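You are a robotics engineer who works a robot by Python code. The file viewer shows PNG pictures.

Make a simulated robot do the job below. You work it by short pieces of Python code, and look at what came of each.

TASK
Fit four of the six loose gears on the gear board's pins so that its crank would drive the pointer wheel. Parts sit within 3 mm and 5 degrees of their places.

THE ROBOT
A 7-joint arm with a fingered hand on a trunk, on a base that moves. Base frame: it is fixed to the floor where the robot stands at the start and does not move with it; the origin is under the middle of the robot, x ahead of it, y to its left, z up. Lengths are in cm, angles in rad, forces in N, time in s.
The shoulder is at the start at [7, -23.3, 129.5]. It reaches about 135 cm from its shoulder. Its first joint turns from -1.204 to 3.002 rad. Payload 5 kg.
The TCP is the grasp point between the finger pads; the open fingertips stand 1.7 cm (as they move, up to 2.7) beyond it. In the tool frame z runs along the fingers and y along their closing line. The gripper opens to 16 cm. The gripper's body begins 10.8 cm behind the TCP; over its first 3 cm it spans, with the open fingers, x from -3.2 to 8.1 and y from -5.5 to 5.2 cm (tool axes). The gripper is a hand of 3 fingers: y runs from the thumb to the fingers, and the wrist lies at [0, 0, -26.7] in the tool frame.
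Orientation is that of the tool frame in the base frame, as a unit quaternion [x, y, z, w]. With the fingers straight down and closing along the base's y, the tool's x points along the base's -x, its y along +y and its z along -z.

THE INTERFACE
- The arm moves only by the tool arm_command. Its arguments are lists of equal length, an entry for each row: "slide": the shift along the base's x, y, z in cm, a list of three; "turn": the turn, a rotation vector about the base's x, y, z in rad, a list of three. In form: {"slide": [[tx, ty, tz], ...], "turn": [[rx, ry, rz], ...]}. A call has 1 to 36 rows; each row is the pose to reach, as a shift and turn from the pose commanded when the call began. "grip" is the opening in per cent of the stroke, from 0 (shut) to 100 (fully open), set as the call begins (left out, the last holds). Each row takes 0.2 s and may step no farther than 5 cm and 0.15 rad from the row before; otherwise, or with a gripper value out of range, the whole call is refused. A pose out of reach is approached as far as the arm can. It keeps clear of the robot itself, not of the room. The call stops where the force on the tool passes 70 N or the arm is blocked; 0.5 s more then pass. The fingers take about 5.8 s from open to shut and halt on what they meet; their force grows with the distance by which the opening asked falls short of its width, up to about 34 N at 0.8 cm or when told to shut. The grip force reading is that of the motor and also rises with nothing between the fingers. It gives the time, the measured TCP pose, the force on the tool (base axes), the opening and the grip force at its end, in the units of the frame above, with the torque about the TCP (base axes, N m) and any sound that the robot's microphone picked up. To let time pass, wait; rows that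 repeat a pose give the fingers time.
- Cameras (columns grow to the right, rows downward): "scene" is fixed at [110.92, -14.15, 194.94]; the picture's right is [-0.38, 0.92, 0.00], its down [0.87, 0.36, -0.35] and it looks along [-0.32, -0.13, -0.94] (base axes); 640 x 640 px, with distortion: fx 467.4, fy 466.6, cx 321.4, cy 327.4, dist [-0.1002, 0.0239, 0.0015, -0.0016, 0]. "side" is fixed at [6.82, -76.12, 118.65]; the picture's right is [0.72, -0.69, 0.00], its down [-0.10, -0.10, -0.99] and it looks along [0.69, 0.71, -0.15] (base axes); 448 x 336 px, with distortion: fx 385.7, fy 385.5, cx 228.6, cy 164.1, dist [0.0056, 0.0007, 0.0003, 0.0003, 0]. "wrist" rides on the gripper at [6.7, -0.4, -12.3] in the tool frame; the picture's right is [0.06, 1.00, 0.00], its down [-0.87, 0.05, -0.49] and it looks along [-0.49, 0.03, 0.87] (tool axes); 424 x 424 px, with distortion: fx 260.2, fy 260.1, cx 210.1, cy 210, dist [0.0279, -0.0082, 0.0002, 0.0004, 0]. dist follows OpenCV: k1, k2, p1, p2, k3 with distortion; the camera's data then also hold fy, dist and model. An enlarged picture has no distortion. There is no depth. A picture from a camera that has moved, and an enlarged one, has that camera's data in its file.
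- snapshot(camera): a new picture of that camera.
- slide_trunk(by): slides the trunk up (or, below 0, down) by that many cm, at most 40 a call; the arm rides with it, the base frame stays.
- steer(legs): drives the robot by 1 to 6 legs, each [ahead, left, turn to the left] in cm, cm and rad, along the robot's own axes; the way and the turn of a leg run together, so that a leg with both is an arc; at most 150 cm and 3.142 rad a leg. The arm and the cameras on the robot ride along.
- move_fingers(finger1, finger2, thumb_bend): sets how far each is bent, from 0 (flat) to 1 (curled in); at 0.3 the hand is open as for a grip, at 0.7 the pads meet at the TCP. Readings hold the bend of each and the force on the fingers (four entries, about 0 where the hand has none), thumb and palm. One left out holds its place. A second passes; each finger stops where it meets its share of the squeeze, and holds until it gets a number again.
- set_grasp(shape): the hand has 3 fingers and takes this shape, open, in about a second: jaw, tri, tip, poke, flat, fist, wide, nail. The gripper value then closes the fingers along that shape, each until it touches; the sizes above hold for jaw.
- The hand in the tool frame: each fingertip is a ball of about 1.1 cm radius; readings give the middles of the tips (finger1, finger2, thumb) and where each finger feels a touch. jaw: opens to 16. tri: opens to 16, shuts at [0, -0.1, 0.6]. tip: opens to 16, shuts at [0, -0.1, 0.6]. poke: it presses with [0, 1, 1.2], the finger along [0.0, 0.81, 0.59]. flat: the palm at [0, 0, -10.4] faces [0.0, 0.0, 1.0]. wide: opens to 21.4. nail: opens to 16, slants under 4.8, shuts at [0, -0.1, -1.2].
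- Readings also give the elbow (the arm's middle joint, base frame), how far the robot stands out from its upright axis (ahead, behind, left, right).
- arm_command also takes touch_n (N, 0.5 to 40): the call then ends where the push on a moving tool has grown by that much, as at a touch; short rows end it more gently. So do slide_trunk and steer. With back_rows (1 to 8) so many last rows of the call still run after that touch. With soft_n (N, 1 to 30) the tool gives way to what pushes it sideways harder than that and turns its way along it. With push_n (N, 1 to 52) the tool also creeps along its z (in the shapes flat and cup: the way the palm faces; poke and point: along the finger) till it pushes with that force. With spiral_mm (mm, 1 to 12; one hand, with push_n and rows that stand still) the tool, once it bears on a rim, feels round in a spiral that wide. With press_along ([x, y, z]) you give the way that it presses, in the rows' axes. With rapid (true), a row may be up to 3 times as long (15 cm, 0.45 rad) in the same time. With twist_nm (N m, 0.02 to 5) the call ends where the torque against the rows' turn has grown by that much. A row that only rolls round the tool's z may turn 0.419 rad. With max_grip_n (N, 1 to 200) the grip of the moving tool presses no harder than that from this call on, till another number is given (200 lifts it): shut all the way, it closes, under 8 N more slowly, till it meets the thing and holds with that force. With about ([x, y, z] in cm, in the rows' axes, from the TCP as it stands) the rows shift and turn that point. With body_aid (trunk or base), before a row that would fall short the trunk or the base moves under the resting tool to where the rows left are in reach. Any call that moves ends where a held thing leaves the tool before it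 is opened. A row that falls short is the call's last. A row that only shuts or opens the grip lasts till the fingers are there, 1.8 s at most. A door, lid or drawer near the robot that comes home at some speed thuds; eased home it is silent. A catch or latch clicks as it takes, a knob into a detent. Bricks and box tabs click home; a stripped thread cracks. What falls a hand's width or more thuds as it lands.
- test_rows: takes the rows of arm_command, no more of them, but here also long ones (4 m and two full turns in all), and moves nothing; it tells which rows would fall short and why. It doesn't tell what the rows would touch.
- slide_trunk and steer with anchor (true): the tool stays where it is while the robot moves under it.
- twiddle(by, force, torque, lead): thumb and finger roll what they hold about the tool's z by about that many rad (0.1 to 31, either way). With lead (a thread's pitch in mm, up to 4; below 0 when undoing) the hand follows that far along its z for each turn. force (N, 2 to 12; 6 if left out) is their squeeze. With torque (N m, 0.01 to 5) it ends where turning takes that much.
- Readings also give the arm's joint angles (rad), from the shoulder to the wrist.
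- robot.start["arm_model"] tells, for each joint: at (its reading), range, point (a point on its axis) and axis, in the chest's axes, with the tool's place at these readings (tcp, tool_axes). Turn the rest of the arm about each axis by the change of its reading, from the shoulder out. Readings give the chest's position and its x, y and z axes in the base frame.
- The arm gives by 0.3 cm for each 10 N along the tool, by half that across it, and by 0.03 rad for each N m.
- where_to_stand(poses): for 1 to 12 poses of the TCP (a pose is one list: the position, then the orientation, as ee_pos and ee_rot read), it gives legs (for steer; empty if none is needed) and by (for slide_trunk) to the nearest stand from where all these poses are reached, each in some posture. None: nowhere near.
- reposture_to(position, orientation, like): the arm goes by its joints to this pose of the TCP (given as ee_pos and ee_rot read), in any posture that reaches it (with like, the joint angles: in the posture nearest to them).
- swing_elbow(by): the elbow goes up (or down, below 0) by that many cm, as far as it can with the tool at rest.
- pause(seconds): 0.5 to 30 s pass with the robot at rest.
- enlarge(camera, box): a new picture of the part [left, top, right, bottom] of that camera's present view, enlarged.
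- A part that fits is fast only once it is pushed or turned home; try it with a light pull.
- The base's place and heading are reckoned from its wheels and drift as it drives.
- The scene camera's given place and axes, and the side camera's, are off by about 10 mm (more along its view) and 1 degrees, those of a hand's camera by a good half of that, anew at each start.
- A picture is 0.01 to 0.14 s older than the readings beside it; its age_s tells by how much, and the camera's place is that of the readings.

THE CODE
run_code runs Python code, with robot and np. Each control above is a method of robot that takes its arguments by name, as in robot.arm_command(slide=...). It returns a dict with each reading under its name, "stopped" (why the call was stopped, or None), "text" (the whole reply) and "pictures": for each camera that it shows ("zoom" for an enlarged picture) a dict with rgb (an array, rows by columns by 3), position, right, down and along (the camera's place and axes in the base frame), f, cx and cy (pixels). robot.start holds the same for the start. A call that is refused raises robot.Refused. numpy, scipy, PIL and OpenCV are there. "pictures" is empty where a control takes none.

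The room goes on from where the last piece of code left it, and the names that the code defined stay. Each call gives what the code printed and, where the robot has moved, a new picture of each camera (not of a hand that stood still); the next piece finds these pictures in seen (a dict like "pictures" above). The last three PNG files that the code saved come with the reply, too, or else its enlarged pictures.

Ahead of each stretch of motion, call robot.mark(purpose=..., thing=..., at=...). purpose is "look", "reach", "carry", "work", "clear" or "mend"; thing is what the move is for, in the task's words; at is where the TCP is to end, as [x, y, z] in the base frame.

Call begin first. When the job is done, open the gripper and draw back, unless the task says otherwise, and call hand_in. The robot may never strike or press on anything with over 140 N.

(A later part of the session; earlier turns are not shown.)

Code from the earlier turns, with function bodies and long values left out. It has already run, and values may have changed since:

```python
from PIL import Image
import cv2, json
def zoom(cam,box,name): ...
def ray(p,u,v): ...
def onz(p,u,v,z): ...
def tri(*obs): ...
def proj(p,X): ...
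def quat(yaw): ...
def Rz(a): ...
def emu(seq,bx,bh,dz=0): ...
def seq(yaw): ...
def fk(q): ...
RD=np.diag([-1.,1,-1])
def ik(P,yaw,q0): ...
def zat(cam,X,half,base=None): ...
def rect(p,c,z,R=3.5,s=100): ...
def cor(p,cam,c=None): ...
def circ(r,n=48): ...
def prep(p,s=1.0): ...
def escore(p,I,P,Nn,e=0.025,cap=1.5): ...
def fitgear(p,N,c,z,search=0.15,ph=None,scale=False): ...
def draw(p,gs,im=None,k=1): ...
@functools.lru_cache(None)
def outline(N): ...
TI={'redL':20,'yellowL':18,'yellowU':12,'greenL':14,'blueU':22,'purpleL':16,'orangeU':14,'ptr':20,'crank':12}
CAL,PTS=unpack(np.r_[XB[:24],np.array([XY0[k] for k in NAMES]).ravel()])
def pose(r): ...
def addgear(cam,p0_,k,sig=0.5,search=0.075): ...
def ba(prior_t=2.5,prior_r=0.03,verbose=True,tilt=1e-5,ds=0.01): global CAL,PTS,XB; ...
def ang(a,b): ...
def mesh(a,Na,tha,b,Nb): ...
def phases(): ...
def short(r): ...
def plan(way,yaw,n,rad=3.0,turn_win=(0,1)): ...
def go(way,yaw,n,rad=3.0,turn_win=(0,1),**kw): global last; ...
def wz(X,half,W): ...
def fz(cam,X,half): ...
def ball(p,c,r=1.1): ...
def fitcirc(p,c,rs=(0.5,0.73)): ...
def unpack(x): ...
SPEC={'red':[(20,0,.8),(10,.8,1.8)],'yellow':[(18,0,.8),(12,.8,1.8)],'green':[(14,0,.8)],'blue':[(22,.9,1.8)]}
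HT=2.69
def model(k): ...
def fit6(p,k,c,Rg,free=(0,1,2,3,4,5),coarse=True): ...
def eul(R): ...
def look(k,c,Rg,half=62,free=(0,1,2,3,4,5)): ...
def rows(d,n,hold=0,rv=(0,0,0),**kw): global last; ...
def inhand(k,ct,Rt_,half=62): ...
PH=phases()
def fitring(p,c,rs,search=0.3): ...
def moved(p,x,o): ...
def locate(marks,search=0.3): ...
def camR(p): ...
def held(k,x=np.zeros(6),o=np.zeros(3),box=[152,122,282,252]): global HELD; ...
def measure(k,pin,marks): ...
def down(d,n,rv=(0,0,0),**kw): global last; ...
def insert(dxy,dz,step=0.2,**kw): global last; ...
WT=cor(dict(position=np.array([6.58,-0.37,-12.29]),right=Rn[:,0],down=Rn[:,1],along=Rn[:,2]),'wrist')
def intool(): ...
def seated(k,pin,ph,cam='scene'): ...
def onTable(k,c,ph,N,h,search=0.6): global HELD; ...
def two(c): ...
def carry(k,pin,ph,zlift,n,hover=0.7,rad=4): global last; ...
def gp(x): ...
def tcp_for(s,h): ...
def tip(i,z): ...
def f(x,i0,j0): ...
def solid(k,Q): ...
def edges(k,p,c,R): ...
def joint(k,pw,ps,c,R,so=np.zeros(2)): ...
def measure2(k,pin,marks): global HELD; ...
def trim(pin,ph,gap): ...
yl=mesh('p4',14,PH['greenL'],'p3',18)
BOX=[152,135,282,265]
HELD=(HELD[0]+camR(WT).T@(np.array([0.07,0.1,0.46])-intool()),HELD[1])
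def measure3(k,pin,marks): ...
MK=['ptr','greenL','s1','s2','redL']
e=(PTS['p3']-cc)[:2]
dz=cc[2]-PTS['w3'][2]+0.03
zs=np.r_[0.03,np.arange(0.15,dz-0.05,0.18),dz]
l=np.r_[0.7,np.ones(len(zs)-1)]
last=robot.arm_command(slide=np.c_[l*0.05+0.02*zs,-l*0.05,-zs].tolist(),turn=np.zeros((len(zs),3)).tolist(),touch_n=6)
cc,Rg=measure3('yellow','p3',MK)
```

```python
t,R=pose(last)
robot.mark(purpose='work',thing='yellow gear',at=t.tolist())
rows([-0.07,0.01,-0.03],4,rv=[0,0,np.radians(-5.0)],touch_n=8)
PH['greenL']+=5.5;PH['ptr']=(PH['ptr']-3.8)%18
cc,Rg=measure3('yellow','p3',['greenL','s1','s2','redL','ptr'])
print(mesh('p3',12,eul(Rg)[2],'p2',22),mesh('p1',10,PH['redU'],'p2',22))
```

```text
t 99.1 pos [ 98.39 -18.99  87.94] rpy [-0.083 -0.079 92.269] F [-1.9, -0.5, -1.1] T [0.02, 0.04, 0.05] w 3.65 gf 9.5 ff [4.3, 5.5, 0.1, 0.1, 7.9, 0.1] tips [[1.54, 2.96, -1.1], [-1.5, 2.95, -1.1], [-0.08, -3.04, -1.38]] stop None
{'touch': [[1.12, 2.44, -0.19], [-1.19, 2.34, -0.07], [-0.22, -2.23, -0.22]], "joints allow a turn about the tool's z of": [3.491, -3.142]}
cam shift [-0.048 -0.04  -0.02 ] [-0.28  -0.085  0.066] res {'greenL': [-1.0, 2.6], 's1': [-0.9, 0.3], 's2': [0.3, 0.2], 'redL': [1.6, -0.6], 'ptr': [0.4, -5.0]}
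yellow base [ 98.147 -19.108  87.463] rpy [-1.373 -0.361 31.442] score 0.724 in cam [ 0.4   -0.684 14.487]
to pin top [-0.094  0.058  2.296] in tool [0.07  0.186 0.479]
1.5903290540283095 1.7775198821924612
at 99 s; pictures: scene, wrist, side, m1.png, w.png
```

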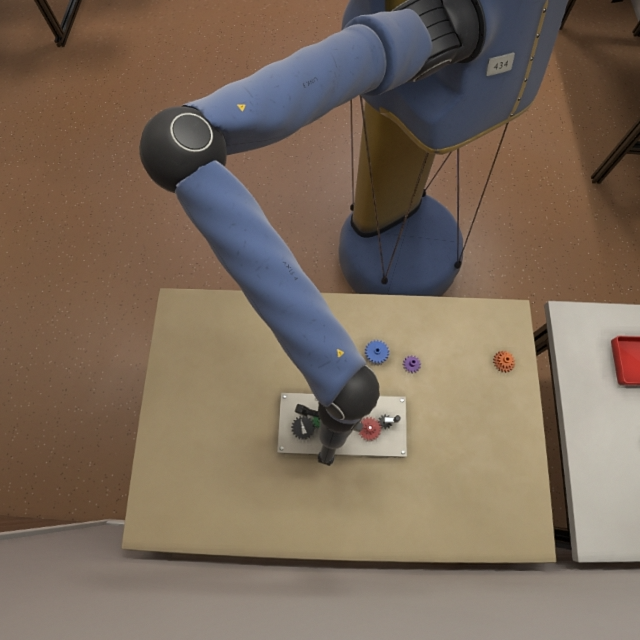

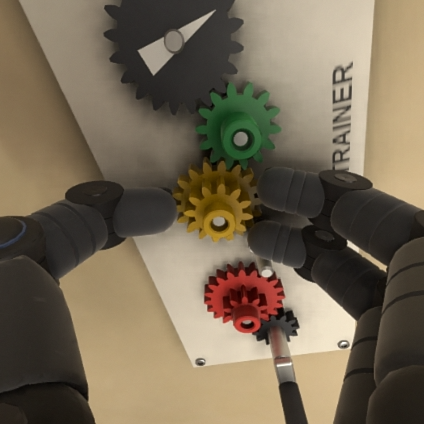

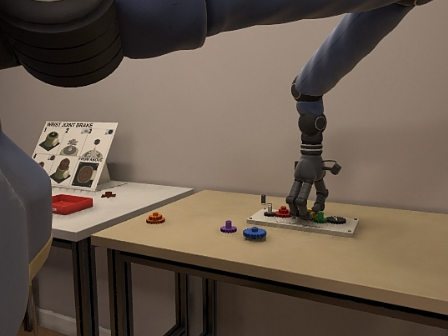

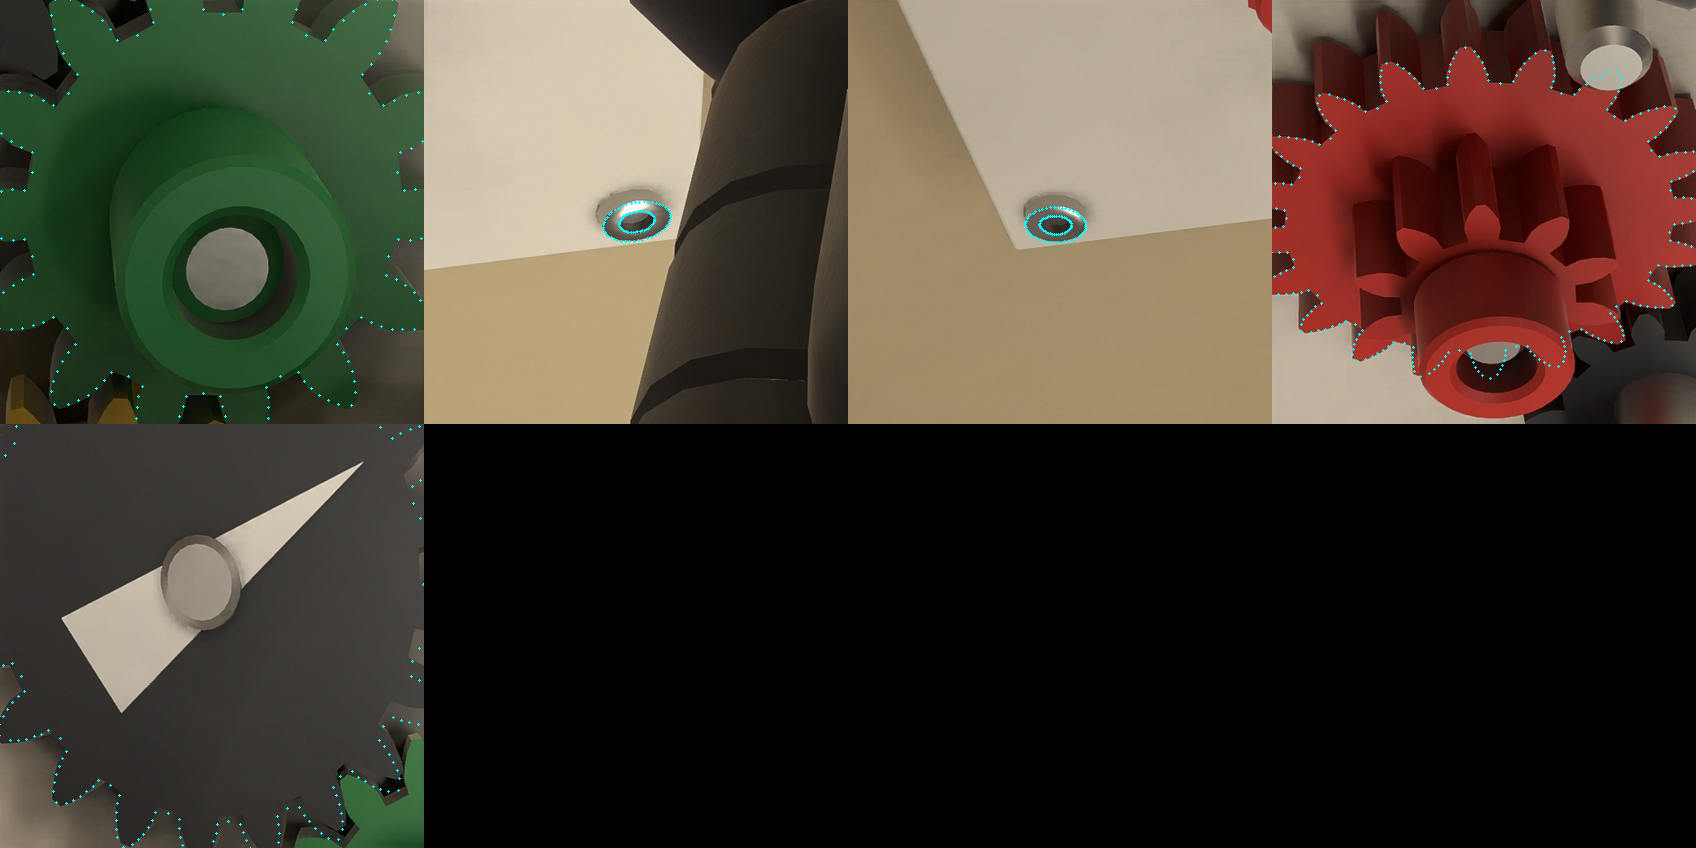

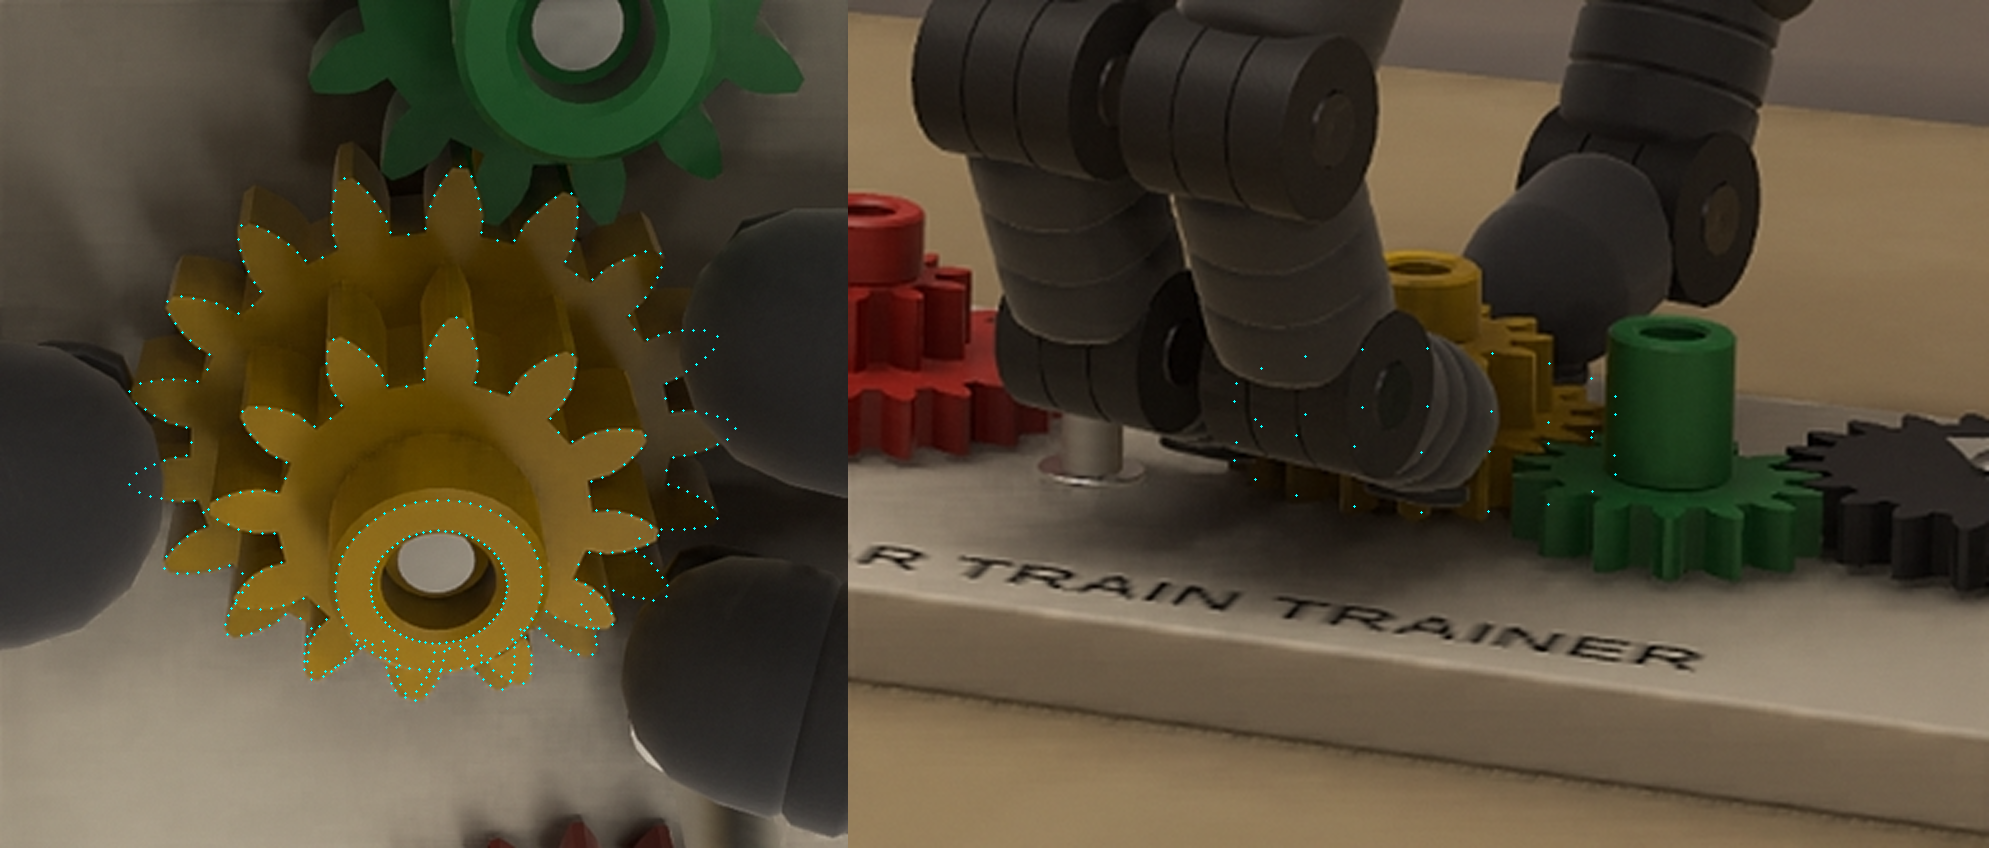

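```python
robot.mark(purpose='clear',thing='yellow gear',at=[89,-18,95])
rows([0,0,0],1,grip=29)
assert max(last['finger forces'])<0.5
t,R=pose(last)
go([np.r_[t[:2],95],[89,-18,95]],100,13,rad=3.5,turn_win=(0.3,1))
bb=PTS['blue']-[0,0,HT];yaw=PH['blueU']+90;Rh=Rz(np.radians(yaw))@RD
tgt=bb-Rh@[0.05,0.15,2.4]+[0.12,-0.03,0]
robot.mark(purpose='reach',thing='blue gear',at=tgt.tolist())
last=robot.set_grasp(shape='jaw');short(last)
go([np.r_[tgt[:2],94],tgt],yaw,17,rad=4,grip=47)
cc,Rg=onTable('blue',bb,PH['blueU'],22,1.8,0.375)
```

```text
t 100.1 pos [ 98.36 -19.01  87.93] rpy [ 0.083  0.079 92.269] F [-0.6, -0.3, -0.5] T [0.01, -0.02, 0.0] w 4.8 gf 0.1 ff [0.0, 0.1, 0.0, 0.0, 0.0, 0.0] tips [[1.55, 3.4, -1.14], [-1.53, 3.44, -1.12], [0.03, -3.52, -1.22]] stop None
{'mean force': [0.08, -0.05, -0.23], "joints allow a turn about the tool's z of": [3.491, -3.142]}
t 103.0 pos [ 88.98 -18.06  94.91] rpy [-0.162  0.014 99.655] F [0.6, 0.0, 0.2] T [-0.01, -0.02, 0.02] w 4.8 gf 0.0 ff [0.0, 0.0, 0.0, 0.1, 0.0, 0.0] tips [[1.55, 3.4, -1.14], [-1.53, 3.44, -1.12], [0.03, -3.52, -1.22]] stop None
{"joints allow a turn about the tool's z of": [3.316, -2.793]}
[-0.187, 1.883, -0.07, 1.972, -1.21, 0.173, -0.351]
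t 103.9 pos [ 88.98 -18.06  94.91] rpy [-0.162  0.014 99.655] F [-0.2, -0.7, -1.0] T [0.0, -0.03, 0.0] w 15.85 gf 0.2 ff [0.0, 0.1, 0.1, 0.0, 0.0, 0.0] tips [[1.49, 8.68, 0.76], [-1.53, 8.66, 0.67], [0.02, -8.93, 0.49]] stop None
t 107.6 pos [ 77.9  -16.04  88.38] rpy [  0.069  -0.092 106.1  ] F [-0.3, 0.2, -0.8] T [-0.02, -0.02, 0.0] w 7.51 gf 0.1 ff [0.0, 0.1, 0.1, 0.1, 0.0, 0.1] tips [[1.49, 4.78, 0.6], [-1.47, 4.81, 0.56], [-0.01, -5.02, 0.47]] stop None
{"joints allow a turn about the tool's z of": [3.142, -2.793]}
[-0.323, 1.836, -0.01, 2.192, -1.148, 0.009, -0.25]
blue [ 77.79  -16.337  86.001] [-0.008  0.1   15.873] 0.842 in tool [0.165 0.216 2.374] cam [ 0.449 -1.712 16.081]
at 108 s; pictures: scene, wrist, side, w.png
```

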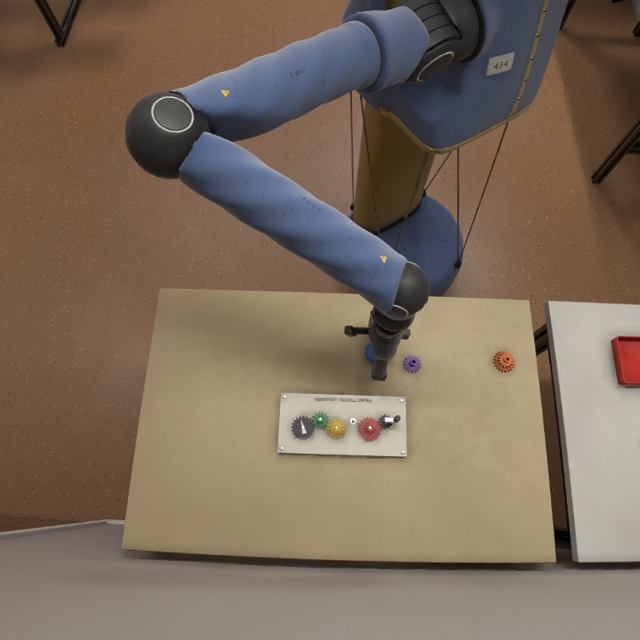

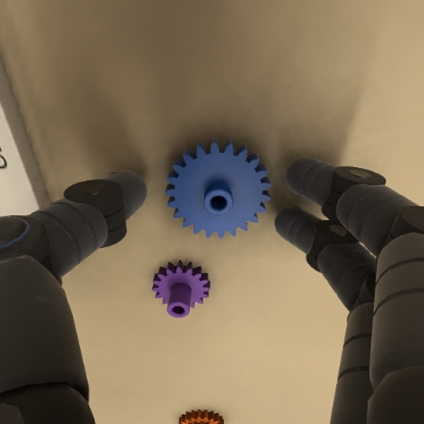

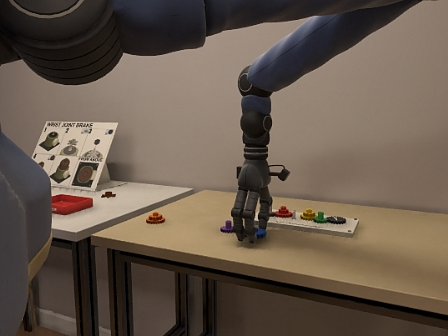

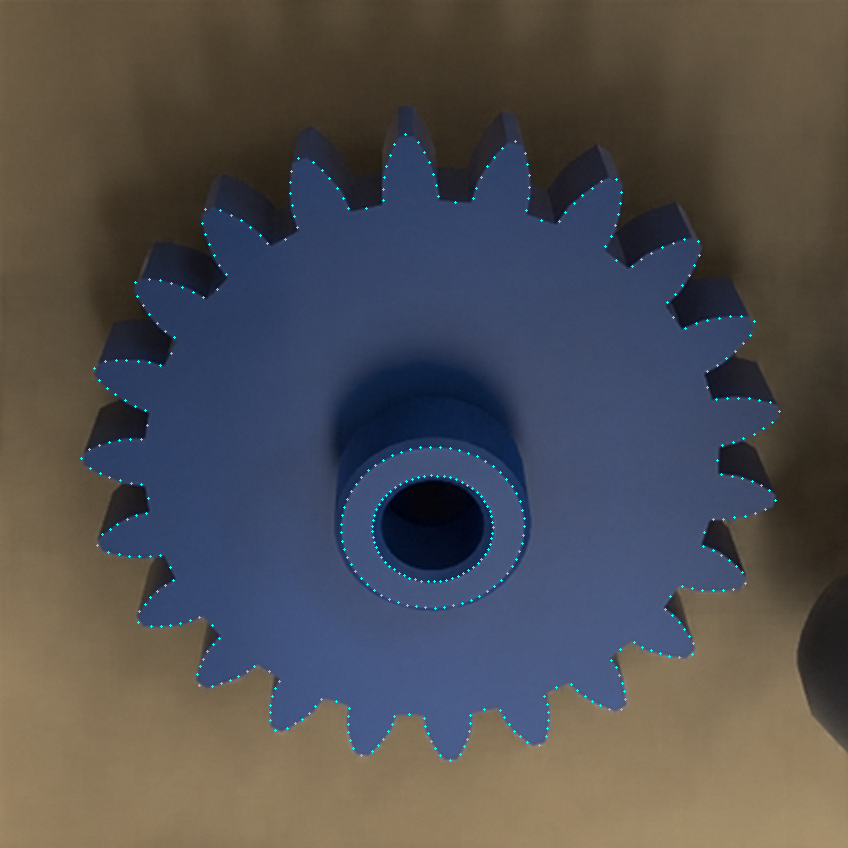

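```python
ph_red,i1=seated('red','p1',66.3);ph_yel,i2=seated('yellow','p3',31.3);ph_gr,i3=seated('green','p4',8)
g=fitgear(cor(fz('scene',PTS['ptr'],20),'scene'),20,PTS['ptr'],PTS['ptr'][2],0);print(g)
Image.fromarray(np.hstack([i3,i2,i1])).save('n8.png')
PH.update(ptr=g['ph'],greenL=ph_gr,yellowL=ph_yel%20,yellowU=ph_yel%30,redL=ph_red%18,redU=ph_red%36)
PTS['yellowL']=PTS['w3']+[0,0,.8];PTS['yellowU']=PTS['w3']+[0,0,1.8]
for k in ['yellowU','yellowL','greenL','redL']:
    PTS[k]=fitgear(cor(fz('scene',PTS[k],20),'scene'),TI[k],PTS[k],PTS[k][2],0,ph=PH[k])['c']
b1,b2=mesh('p3',12,PH['yellowU'],'p2',22),mesh('p1',10,PH['redU'],'p2',22);print(b1,b2)
t,R=pose(last);d=R@(intool()-[0.06,0.15,2.06])
rows(d,1,8,grip=0,max_grip_n=10)
BOX=[152,122,282,252]
HELD=(HELD[0]+camR(WT).T@(np.array([0.06,0.15,2.03])-intool()),HELD[1])
cc,Rg,a=held('blue',box=BOX);print(intool());Image.fromarray(a).save('w.png')
```

```text
red off [-0.012  0.025  0.   ] yaw 66.29295052009306 0.83
yellow off [ 0.018 -0.006  0.   ] yaw 31.518577063099364 0.87
green off [-0.033 -0.008  0.   ] yaw 5.983938936073702 0.82
{'c': array([100.568, -26.097,  88.155]), 'ph': 0.7359793143154743, 'N': 20, 'sc': 0.769, 's': 1}
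1.5487115445061654 1.7789608095913074
t 109.5 pos [ 77.86 -16.07  88.05] rpy [  0.069  -0.092 106.1  ] F [-0.2, -0.5, 0.7] T [0.01, 0.02, -0.03] w 5.06 gf 9.9 ff [5.0, 4.6, 0.1, 0.0, 9.2, 0.1] tips [[1.52, 3.6, 0.59], [-1.53, 3.59, 0.51], [0.03, -3.68, 0.47]] stop None
{'mean force': [0.07, 0.23, -0.08], 'touch': [[1.15, 3.01, 0.7], [-1.05, 2.83, 0.56], [-0.05, -2.65, 0.5]], "joints allow a turn about the tool's z of": [3.142, -2.793]}
blue base [ 77.7   -16.348  85.953] rpy [-0.206 -0.617 15.735] score 0.838 in cam [ 0.443 -1.52  15.843]
[0.117 0.215 2.072]
at 110 s; pictures: scene, wrist, side, n8.png, w.png
```

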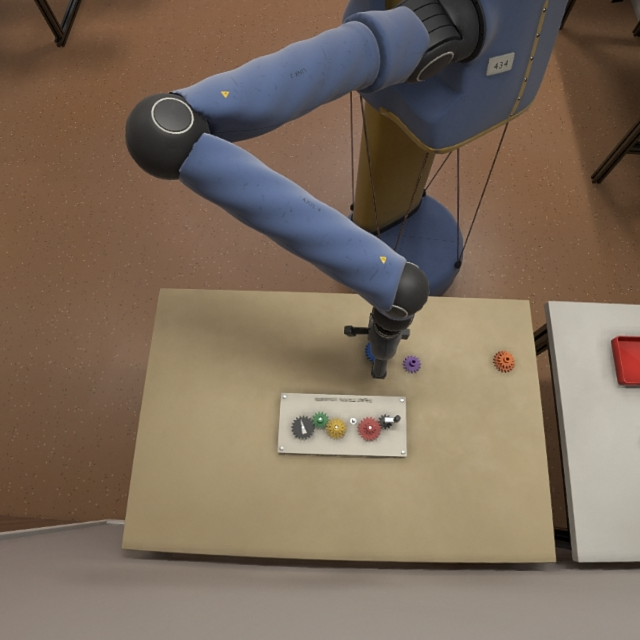

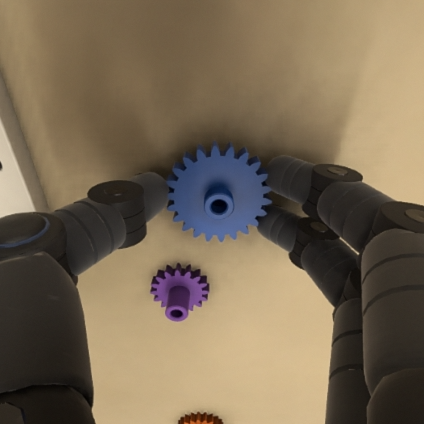

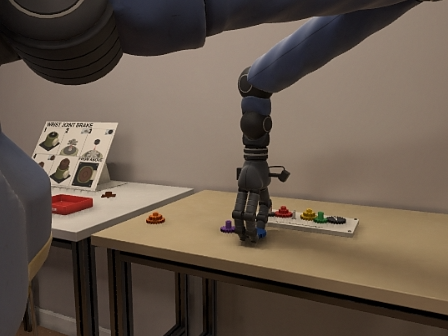

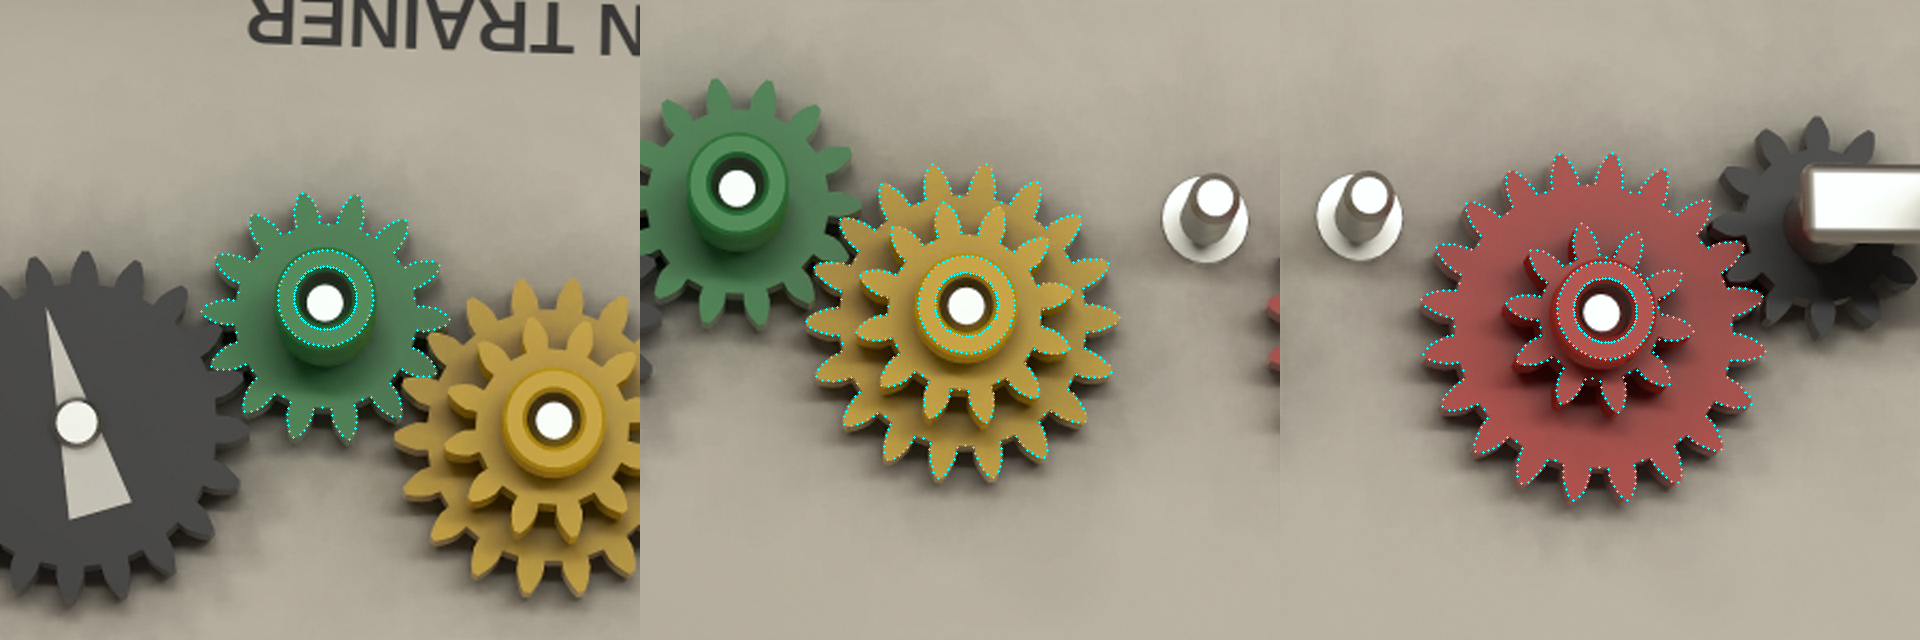

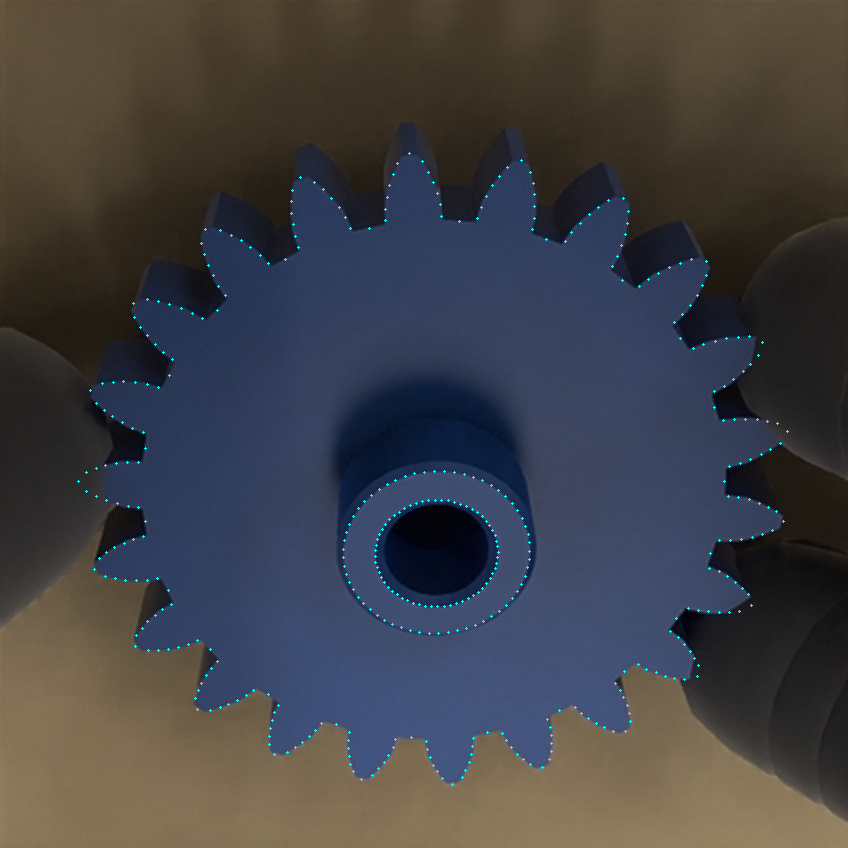

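```python
bph=(b1+b2)/2+360/22
carry('blue','p2',bph,93.6,18,hover=0.65,rad=2.5)
print(last.get('touch'))
MK=['greenL','yellowU','s1','s2']
if last['stopped'] is None: cc,Rg=measure3('blue','p2',MK)
```

```text
[0.139 0.737 2.294] [ 95.384 -15.736  92.49 ]
t 113.4 pos [ 95.35 -15.77  92.36] rpy [  0.775  -0.288 108.23 ] F [-1.3, 0.1, -0.3] T [-0.03, -0.02, -0.01] w 5.1 gf 9.9 ff [5.1, 5.2, 0.0, 0.0, 9.7, 0.0] tips [[1.52, 3.6, 0.59], [-1.53, 3.59, 0.51], [0.03, -3.68, 0.47]] stop None
{'touch': [[1.05, 3.0, 0.59], [-1.1, 2.93, 0.56], [-0.02, -2.66, 0.45]], "joints allow a turn about the tool's z of": [3.665, -2.618]}
[[1.05, 3.0, 0.59], [-1.1, 2.93, 0.56], [-0.02, -2.66, 0.45]]
cam shift [-0.082  0.077  0.043] [ 0.109 -0.106 -0.175] res {'greenL': [-0.2, -0.1], 'yellowU': [0.5, 0.0], 's1': [-0.3, -0.0], 's2': [-0.2, 0.2]}
blue base [ 95.019 -16.003  90.393] rpy [ 0.229  0.315 17.651] score 0.827 in cam [ 0.437 -1.51  15.807]
to pin top [ 0.088  0.015 -0.622] in tool [0.126 0.209 2.036]
at 113 s; pictures: scene, wrist, side, m1.png, w.png
```

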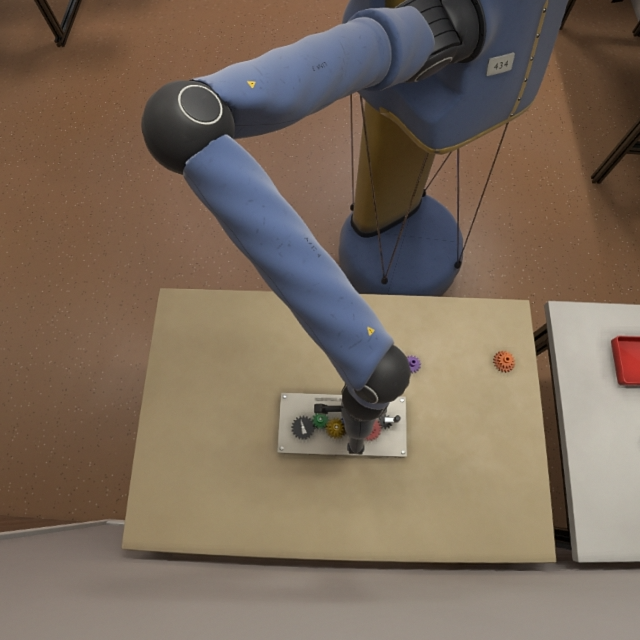

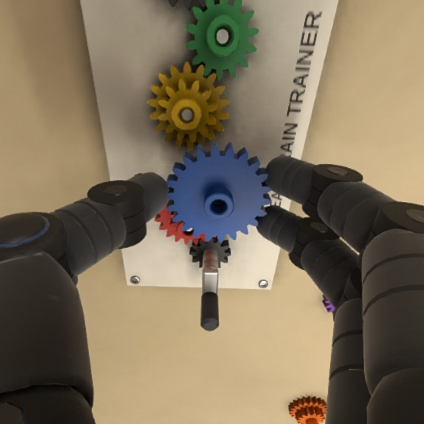

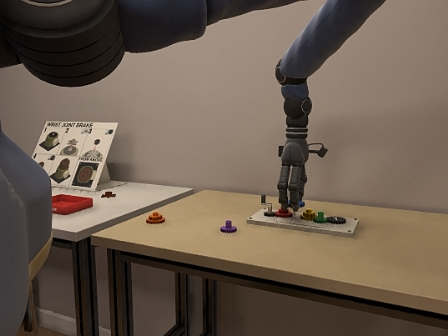

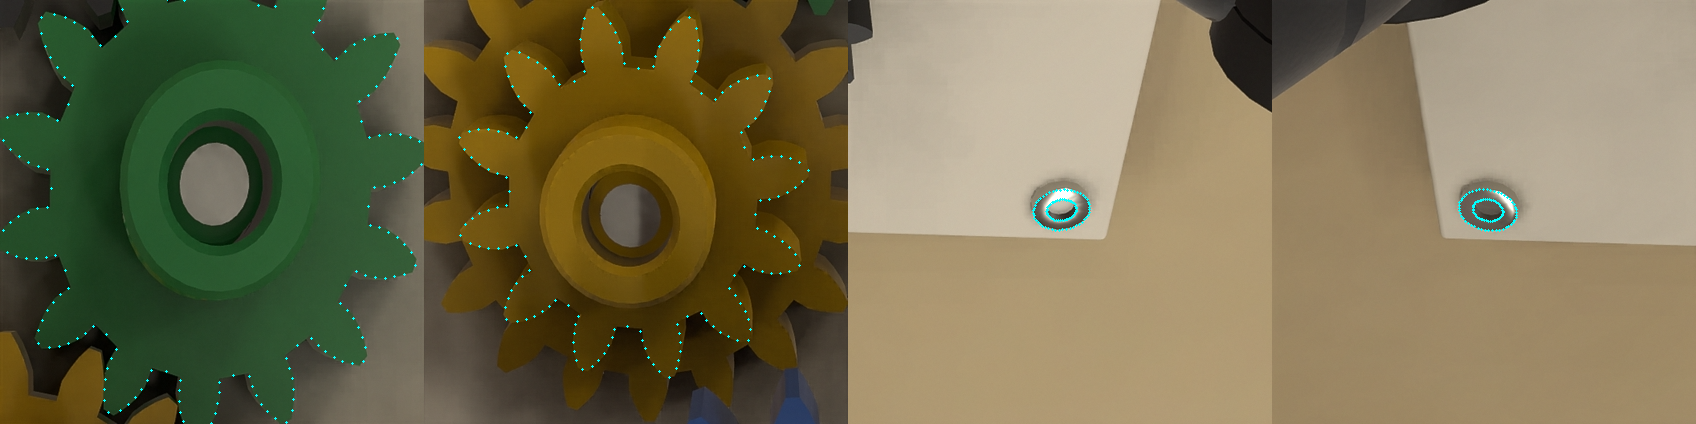

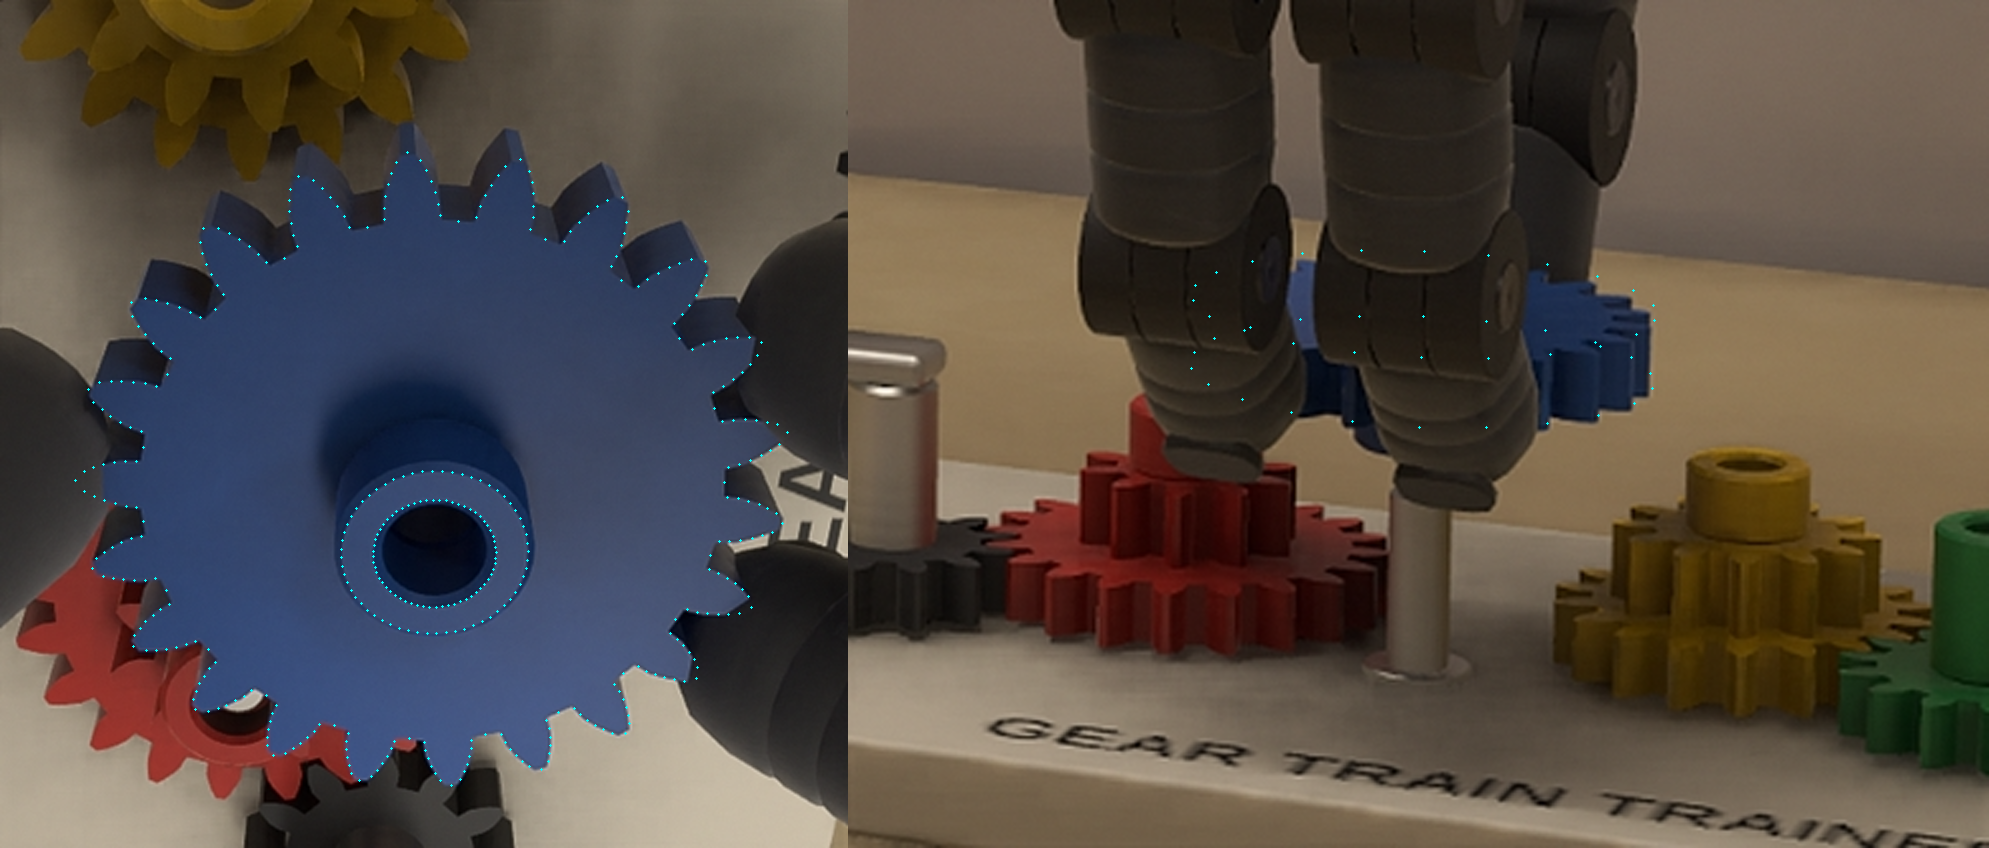

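```python
down(np.array([0.07,0.01,-0.4]),3,rv=[0,0,np.radians(0.35)])
cc,Rg=measure3('blue','p2',MK);e=(PTS['p2']-cc)[:2]
if np.linalg.norm(e)<0.2:
    insert(0.85*e,cc[2]-PTS['w2'][2]+0.04,touch_n=6)
    cc,Rg=measure3('blue','p2',['greenL','yellowU','s2','crank'])
```

```text
t 114.3 pos [ 95.5  -15.83  91.93] rpy [  0.934  -0.318 108.642] F [0.1, 0.1, -0.6] T [0.03, -0.02, 0.0] w 5.1 gf 10.0 ff [4.9, 5.2, 0.0, 0.1, 9.7, 0.0] tips [[1.52, 3.6, 0.59], [-1.53, 3.59, 0.51], [0.03, -3.68, 0.47]] stop None
{'touch': [[1.09, 2.98, 0.6], [-1.11, 2.93, 0.66], [-0.06, -2.73, 0.45]], "joints allow a turn about the tool's z of": [3.665, -2.618]}
cam shift [-0.168  0.006  0.16 ] [ 0.046 -0.091 -0.127] res {'greenL': [-0.1, -0.1], 'yellowU': [0.3, 0.1], 's1': [-0.2, -0.1], 's2': [-0.1, 0.1]}
blue base [ 95.127 -16.047  90.002] rpy [ 0.299  0.371 18.155] score 0.836 in cam [ 0.437 -1.509 15.819]
to pin top [-0.019  0.059 -0.231] in tool [0.12  0.209 2.045]
t 117.8 pos [ 95.5  -15.71  89.4 ] rpy [  0.933  -0.318 108.709] F [0.6, -1.6, 1.4] T [0.03, -0.02, 0.01] w 5.12 gf 10.1 ff [5.0, 4.9, 0.0, 0.1, 9.3, 0.1] tips [[1.49, 3.59, 0.61], [-1.53, 3.59, 0.51], [0.03, -3.68, 0.47]] stop None
{'touch': [[1.03, 3.02, 0.59], [-1.19, 2.94, 0.66], [0.16, -2.74, 0.48]], "joints allow a turn about the tool's z of": [3.665, -2.618]}
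cam shift [-0.256 -0.063  0.071] [ 0.045 -0.137 -0.105] res {'greenL': [0.3, 0.1], 'yellowU': [-0.4, 0.1], 's2': [-0.2, 0.6], 'crank': [0.1, -0.5]}
blue base [ 95.106 -15.988  87.425] rpy [-0.021  0.281 17.56 ] score 0.863 in cam [ 0.451 -1.538 15.783]
to pin top [0.002 0.001 2.346] in tool [0.163 0.221 2.029]
at 118 s; pictures: scene, wrist, side, m1.png, w.png
```

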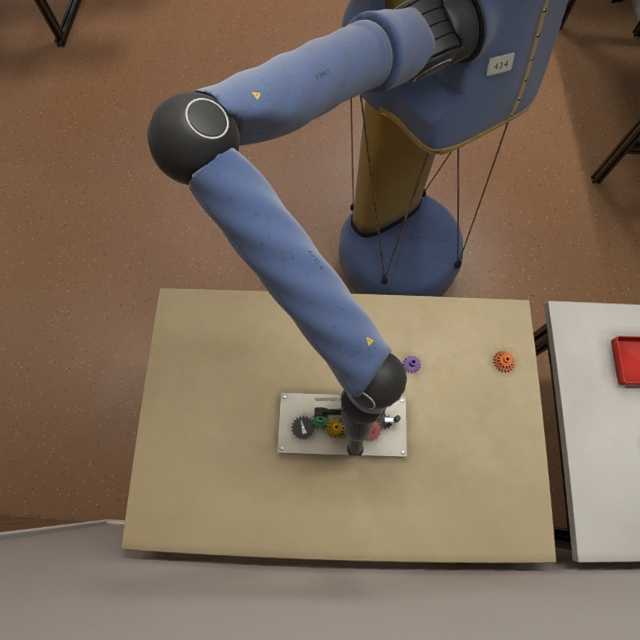

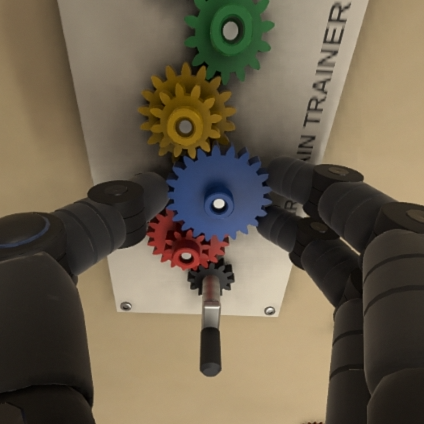

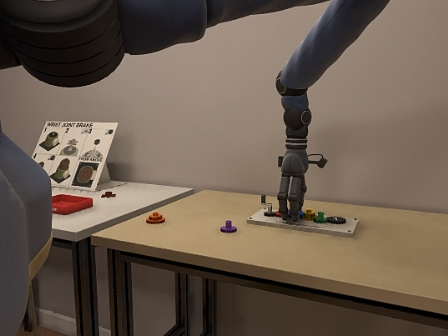

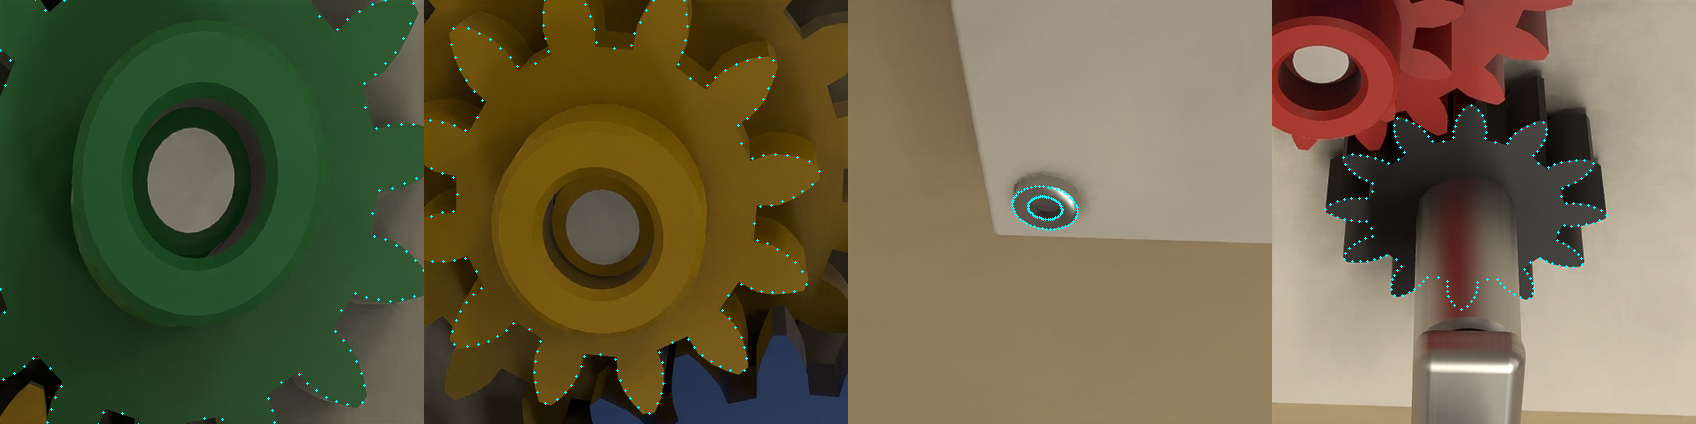

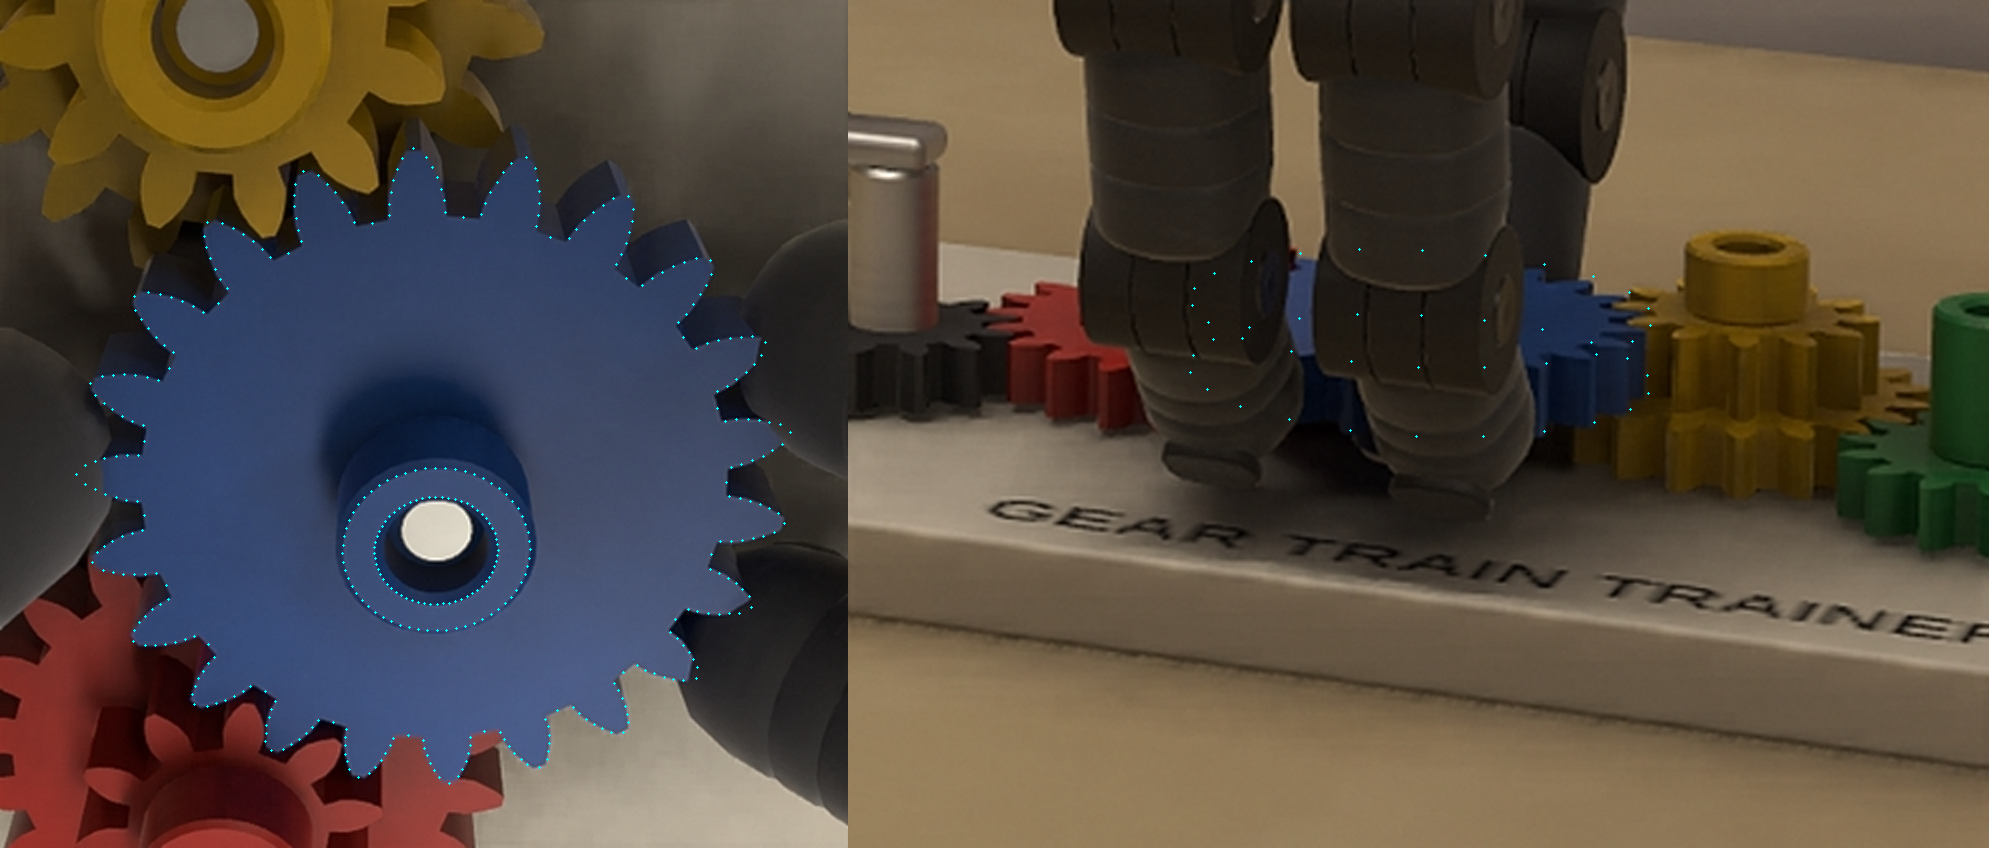

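```python
robot.mark(purpose='clear',thing='blue gear',at=[80,-22,106])
rows([0,0,0],1,grip=43)
assert max(last['finger forces'])<0.5
t,R=pose(last)
go([np.r_[t[:2],99],[80,-22,106]],106,16,rad=4,grip=60)
ims=[]
for k,pin,ph in [('red','p1',66.3),('blue','p2',17.6),('yellow','p3',31.5),('green','p4',6)]:
    c=PTS['w'+pin[1]];p=cor(fz('scene',c+[0,0,1],20),'scene')
    c1,R1_,s=fit6(p,k,c,Rz(np.radians(ph)),(0,1,3,4,5))
    ps=cor(fz('side',c+[0,0,HT],22),'side');I=prep(ps,.9)
    P,Nn=model(k);P=P@R1_.T+c1
    zs=np.arange(-.6,.9,.01);sc=[escore(ps,I,P+[0,0,z],Nn@R1_.T,.06,1.) for z in zs]
    print(k,'xy off',(c1-c)[:2],'tilt',np.degrees(R1_[:2,2]),'height off',round(zs[np.argmax(sc)],2),round(s,2))
for k in ['ptr','crank','purpleL','orangeU']:
    g=fitgear(cor(fz('scene',PTS[k],20),'scene'),TI[k],PTS[k],PTS[k][2],0);print(k,g['c']-PTS[k],round(g['ph'],1),PH[k],g['sc'])
a=robot.enlarge(camera='scene',box=[283,365,407,489])['pictures']['zoom']['rgb'];b=robot.enlarge(camera='side',box=[256,178,352,250])['pictures']['zoom']['rgb']
Image.fromarray(cv2.resize(a[180:460],None,fx=2,fy=2,interpolation=cv2.INTER_CUBIC)).save('f1.png');Image.fromarray(cv2.resize(b,None,fx=3,fy=3,interpolation=cv2.INTER_CUBIC)).save('f2.png')
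```

```text
t 118.9 pos [ 95.48 -15.69  89.4 ] rpy [  0.746  -0.451 108.709] F [0.2, 1.0, 0.2] T [0.03, 0.02, 0.0] w 6.78 gf 0.1 ff [0.1, 0.1, 0.1, 0.0, 0.1, 0.1] tips [[1.45, 4.41, 0.69], [-1.54, 4.52, 0.6], [0.0, -4.6, 0.49]] stop None
{'mean force': [-0.06, -0.41, 0.13], "joints allow a turn about the tool's z of": [3.665, -2.618]}
t 122.6 pos [ 79.93 -21.94 105.88] rpy [  0.    0.  106.1] F [-0.4, -0.5, 0.5] T [0.0, 0.02, 0.04] w 9.44 gf 0.1 ff [0.0, 0.0, 0.1, 0.0, 0.0, 0.1] tips [[1.54, 5.77, 0.64], [-1.51, 5.81, 0.52], [-0.04, -5.99, 0.43]] stop None
{"joints allow a turn about the tool's z of": [3.316, -2.618]}
[0.201, 2.086, -0.339, 2.213, -1.176, 0.328, -0.347]
red xy off [-0.011  0.029] tilt [ 0.018 -0.106] height off -0.01 0.75
blue xy off [-0.008  0.027] tilt [ 0.204 -0.044] height off -0.02 0.9
yellow xy off [ 0.018 -0.005] tilt [ 0.011 -0.032] height off -0.03 0.83
green xy off [-0.033 -0.007] tilt [-0.004 -0.03 ] height off -0.01 0.82
ptr [ 0.001 -0.002  0.   ] 0.7 0.7359793143154743 0.769
crank [0.002 0.006 0.   ] 20.1 18.98 0.728
purpleL [-0.003 -0.002  0.   ] 20.7 20.66 0.913
orangeU [-0.     0.003  0.   ] 3.3 3.26 0.858
at 123 s; pictures: scene, wrist, side, f1.png, f2.png
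```

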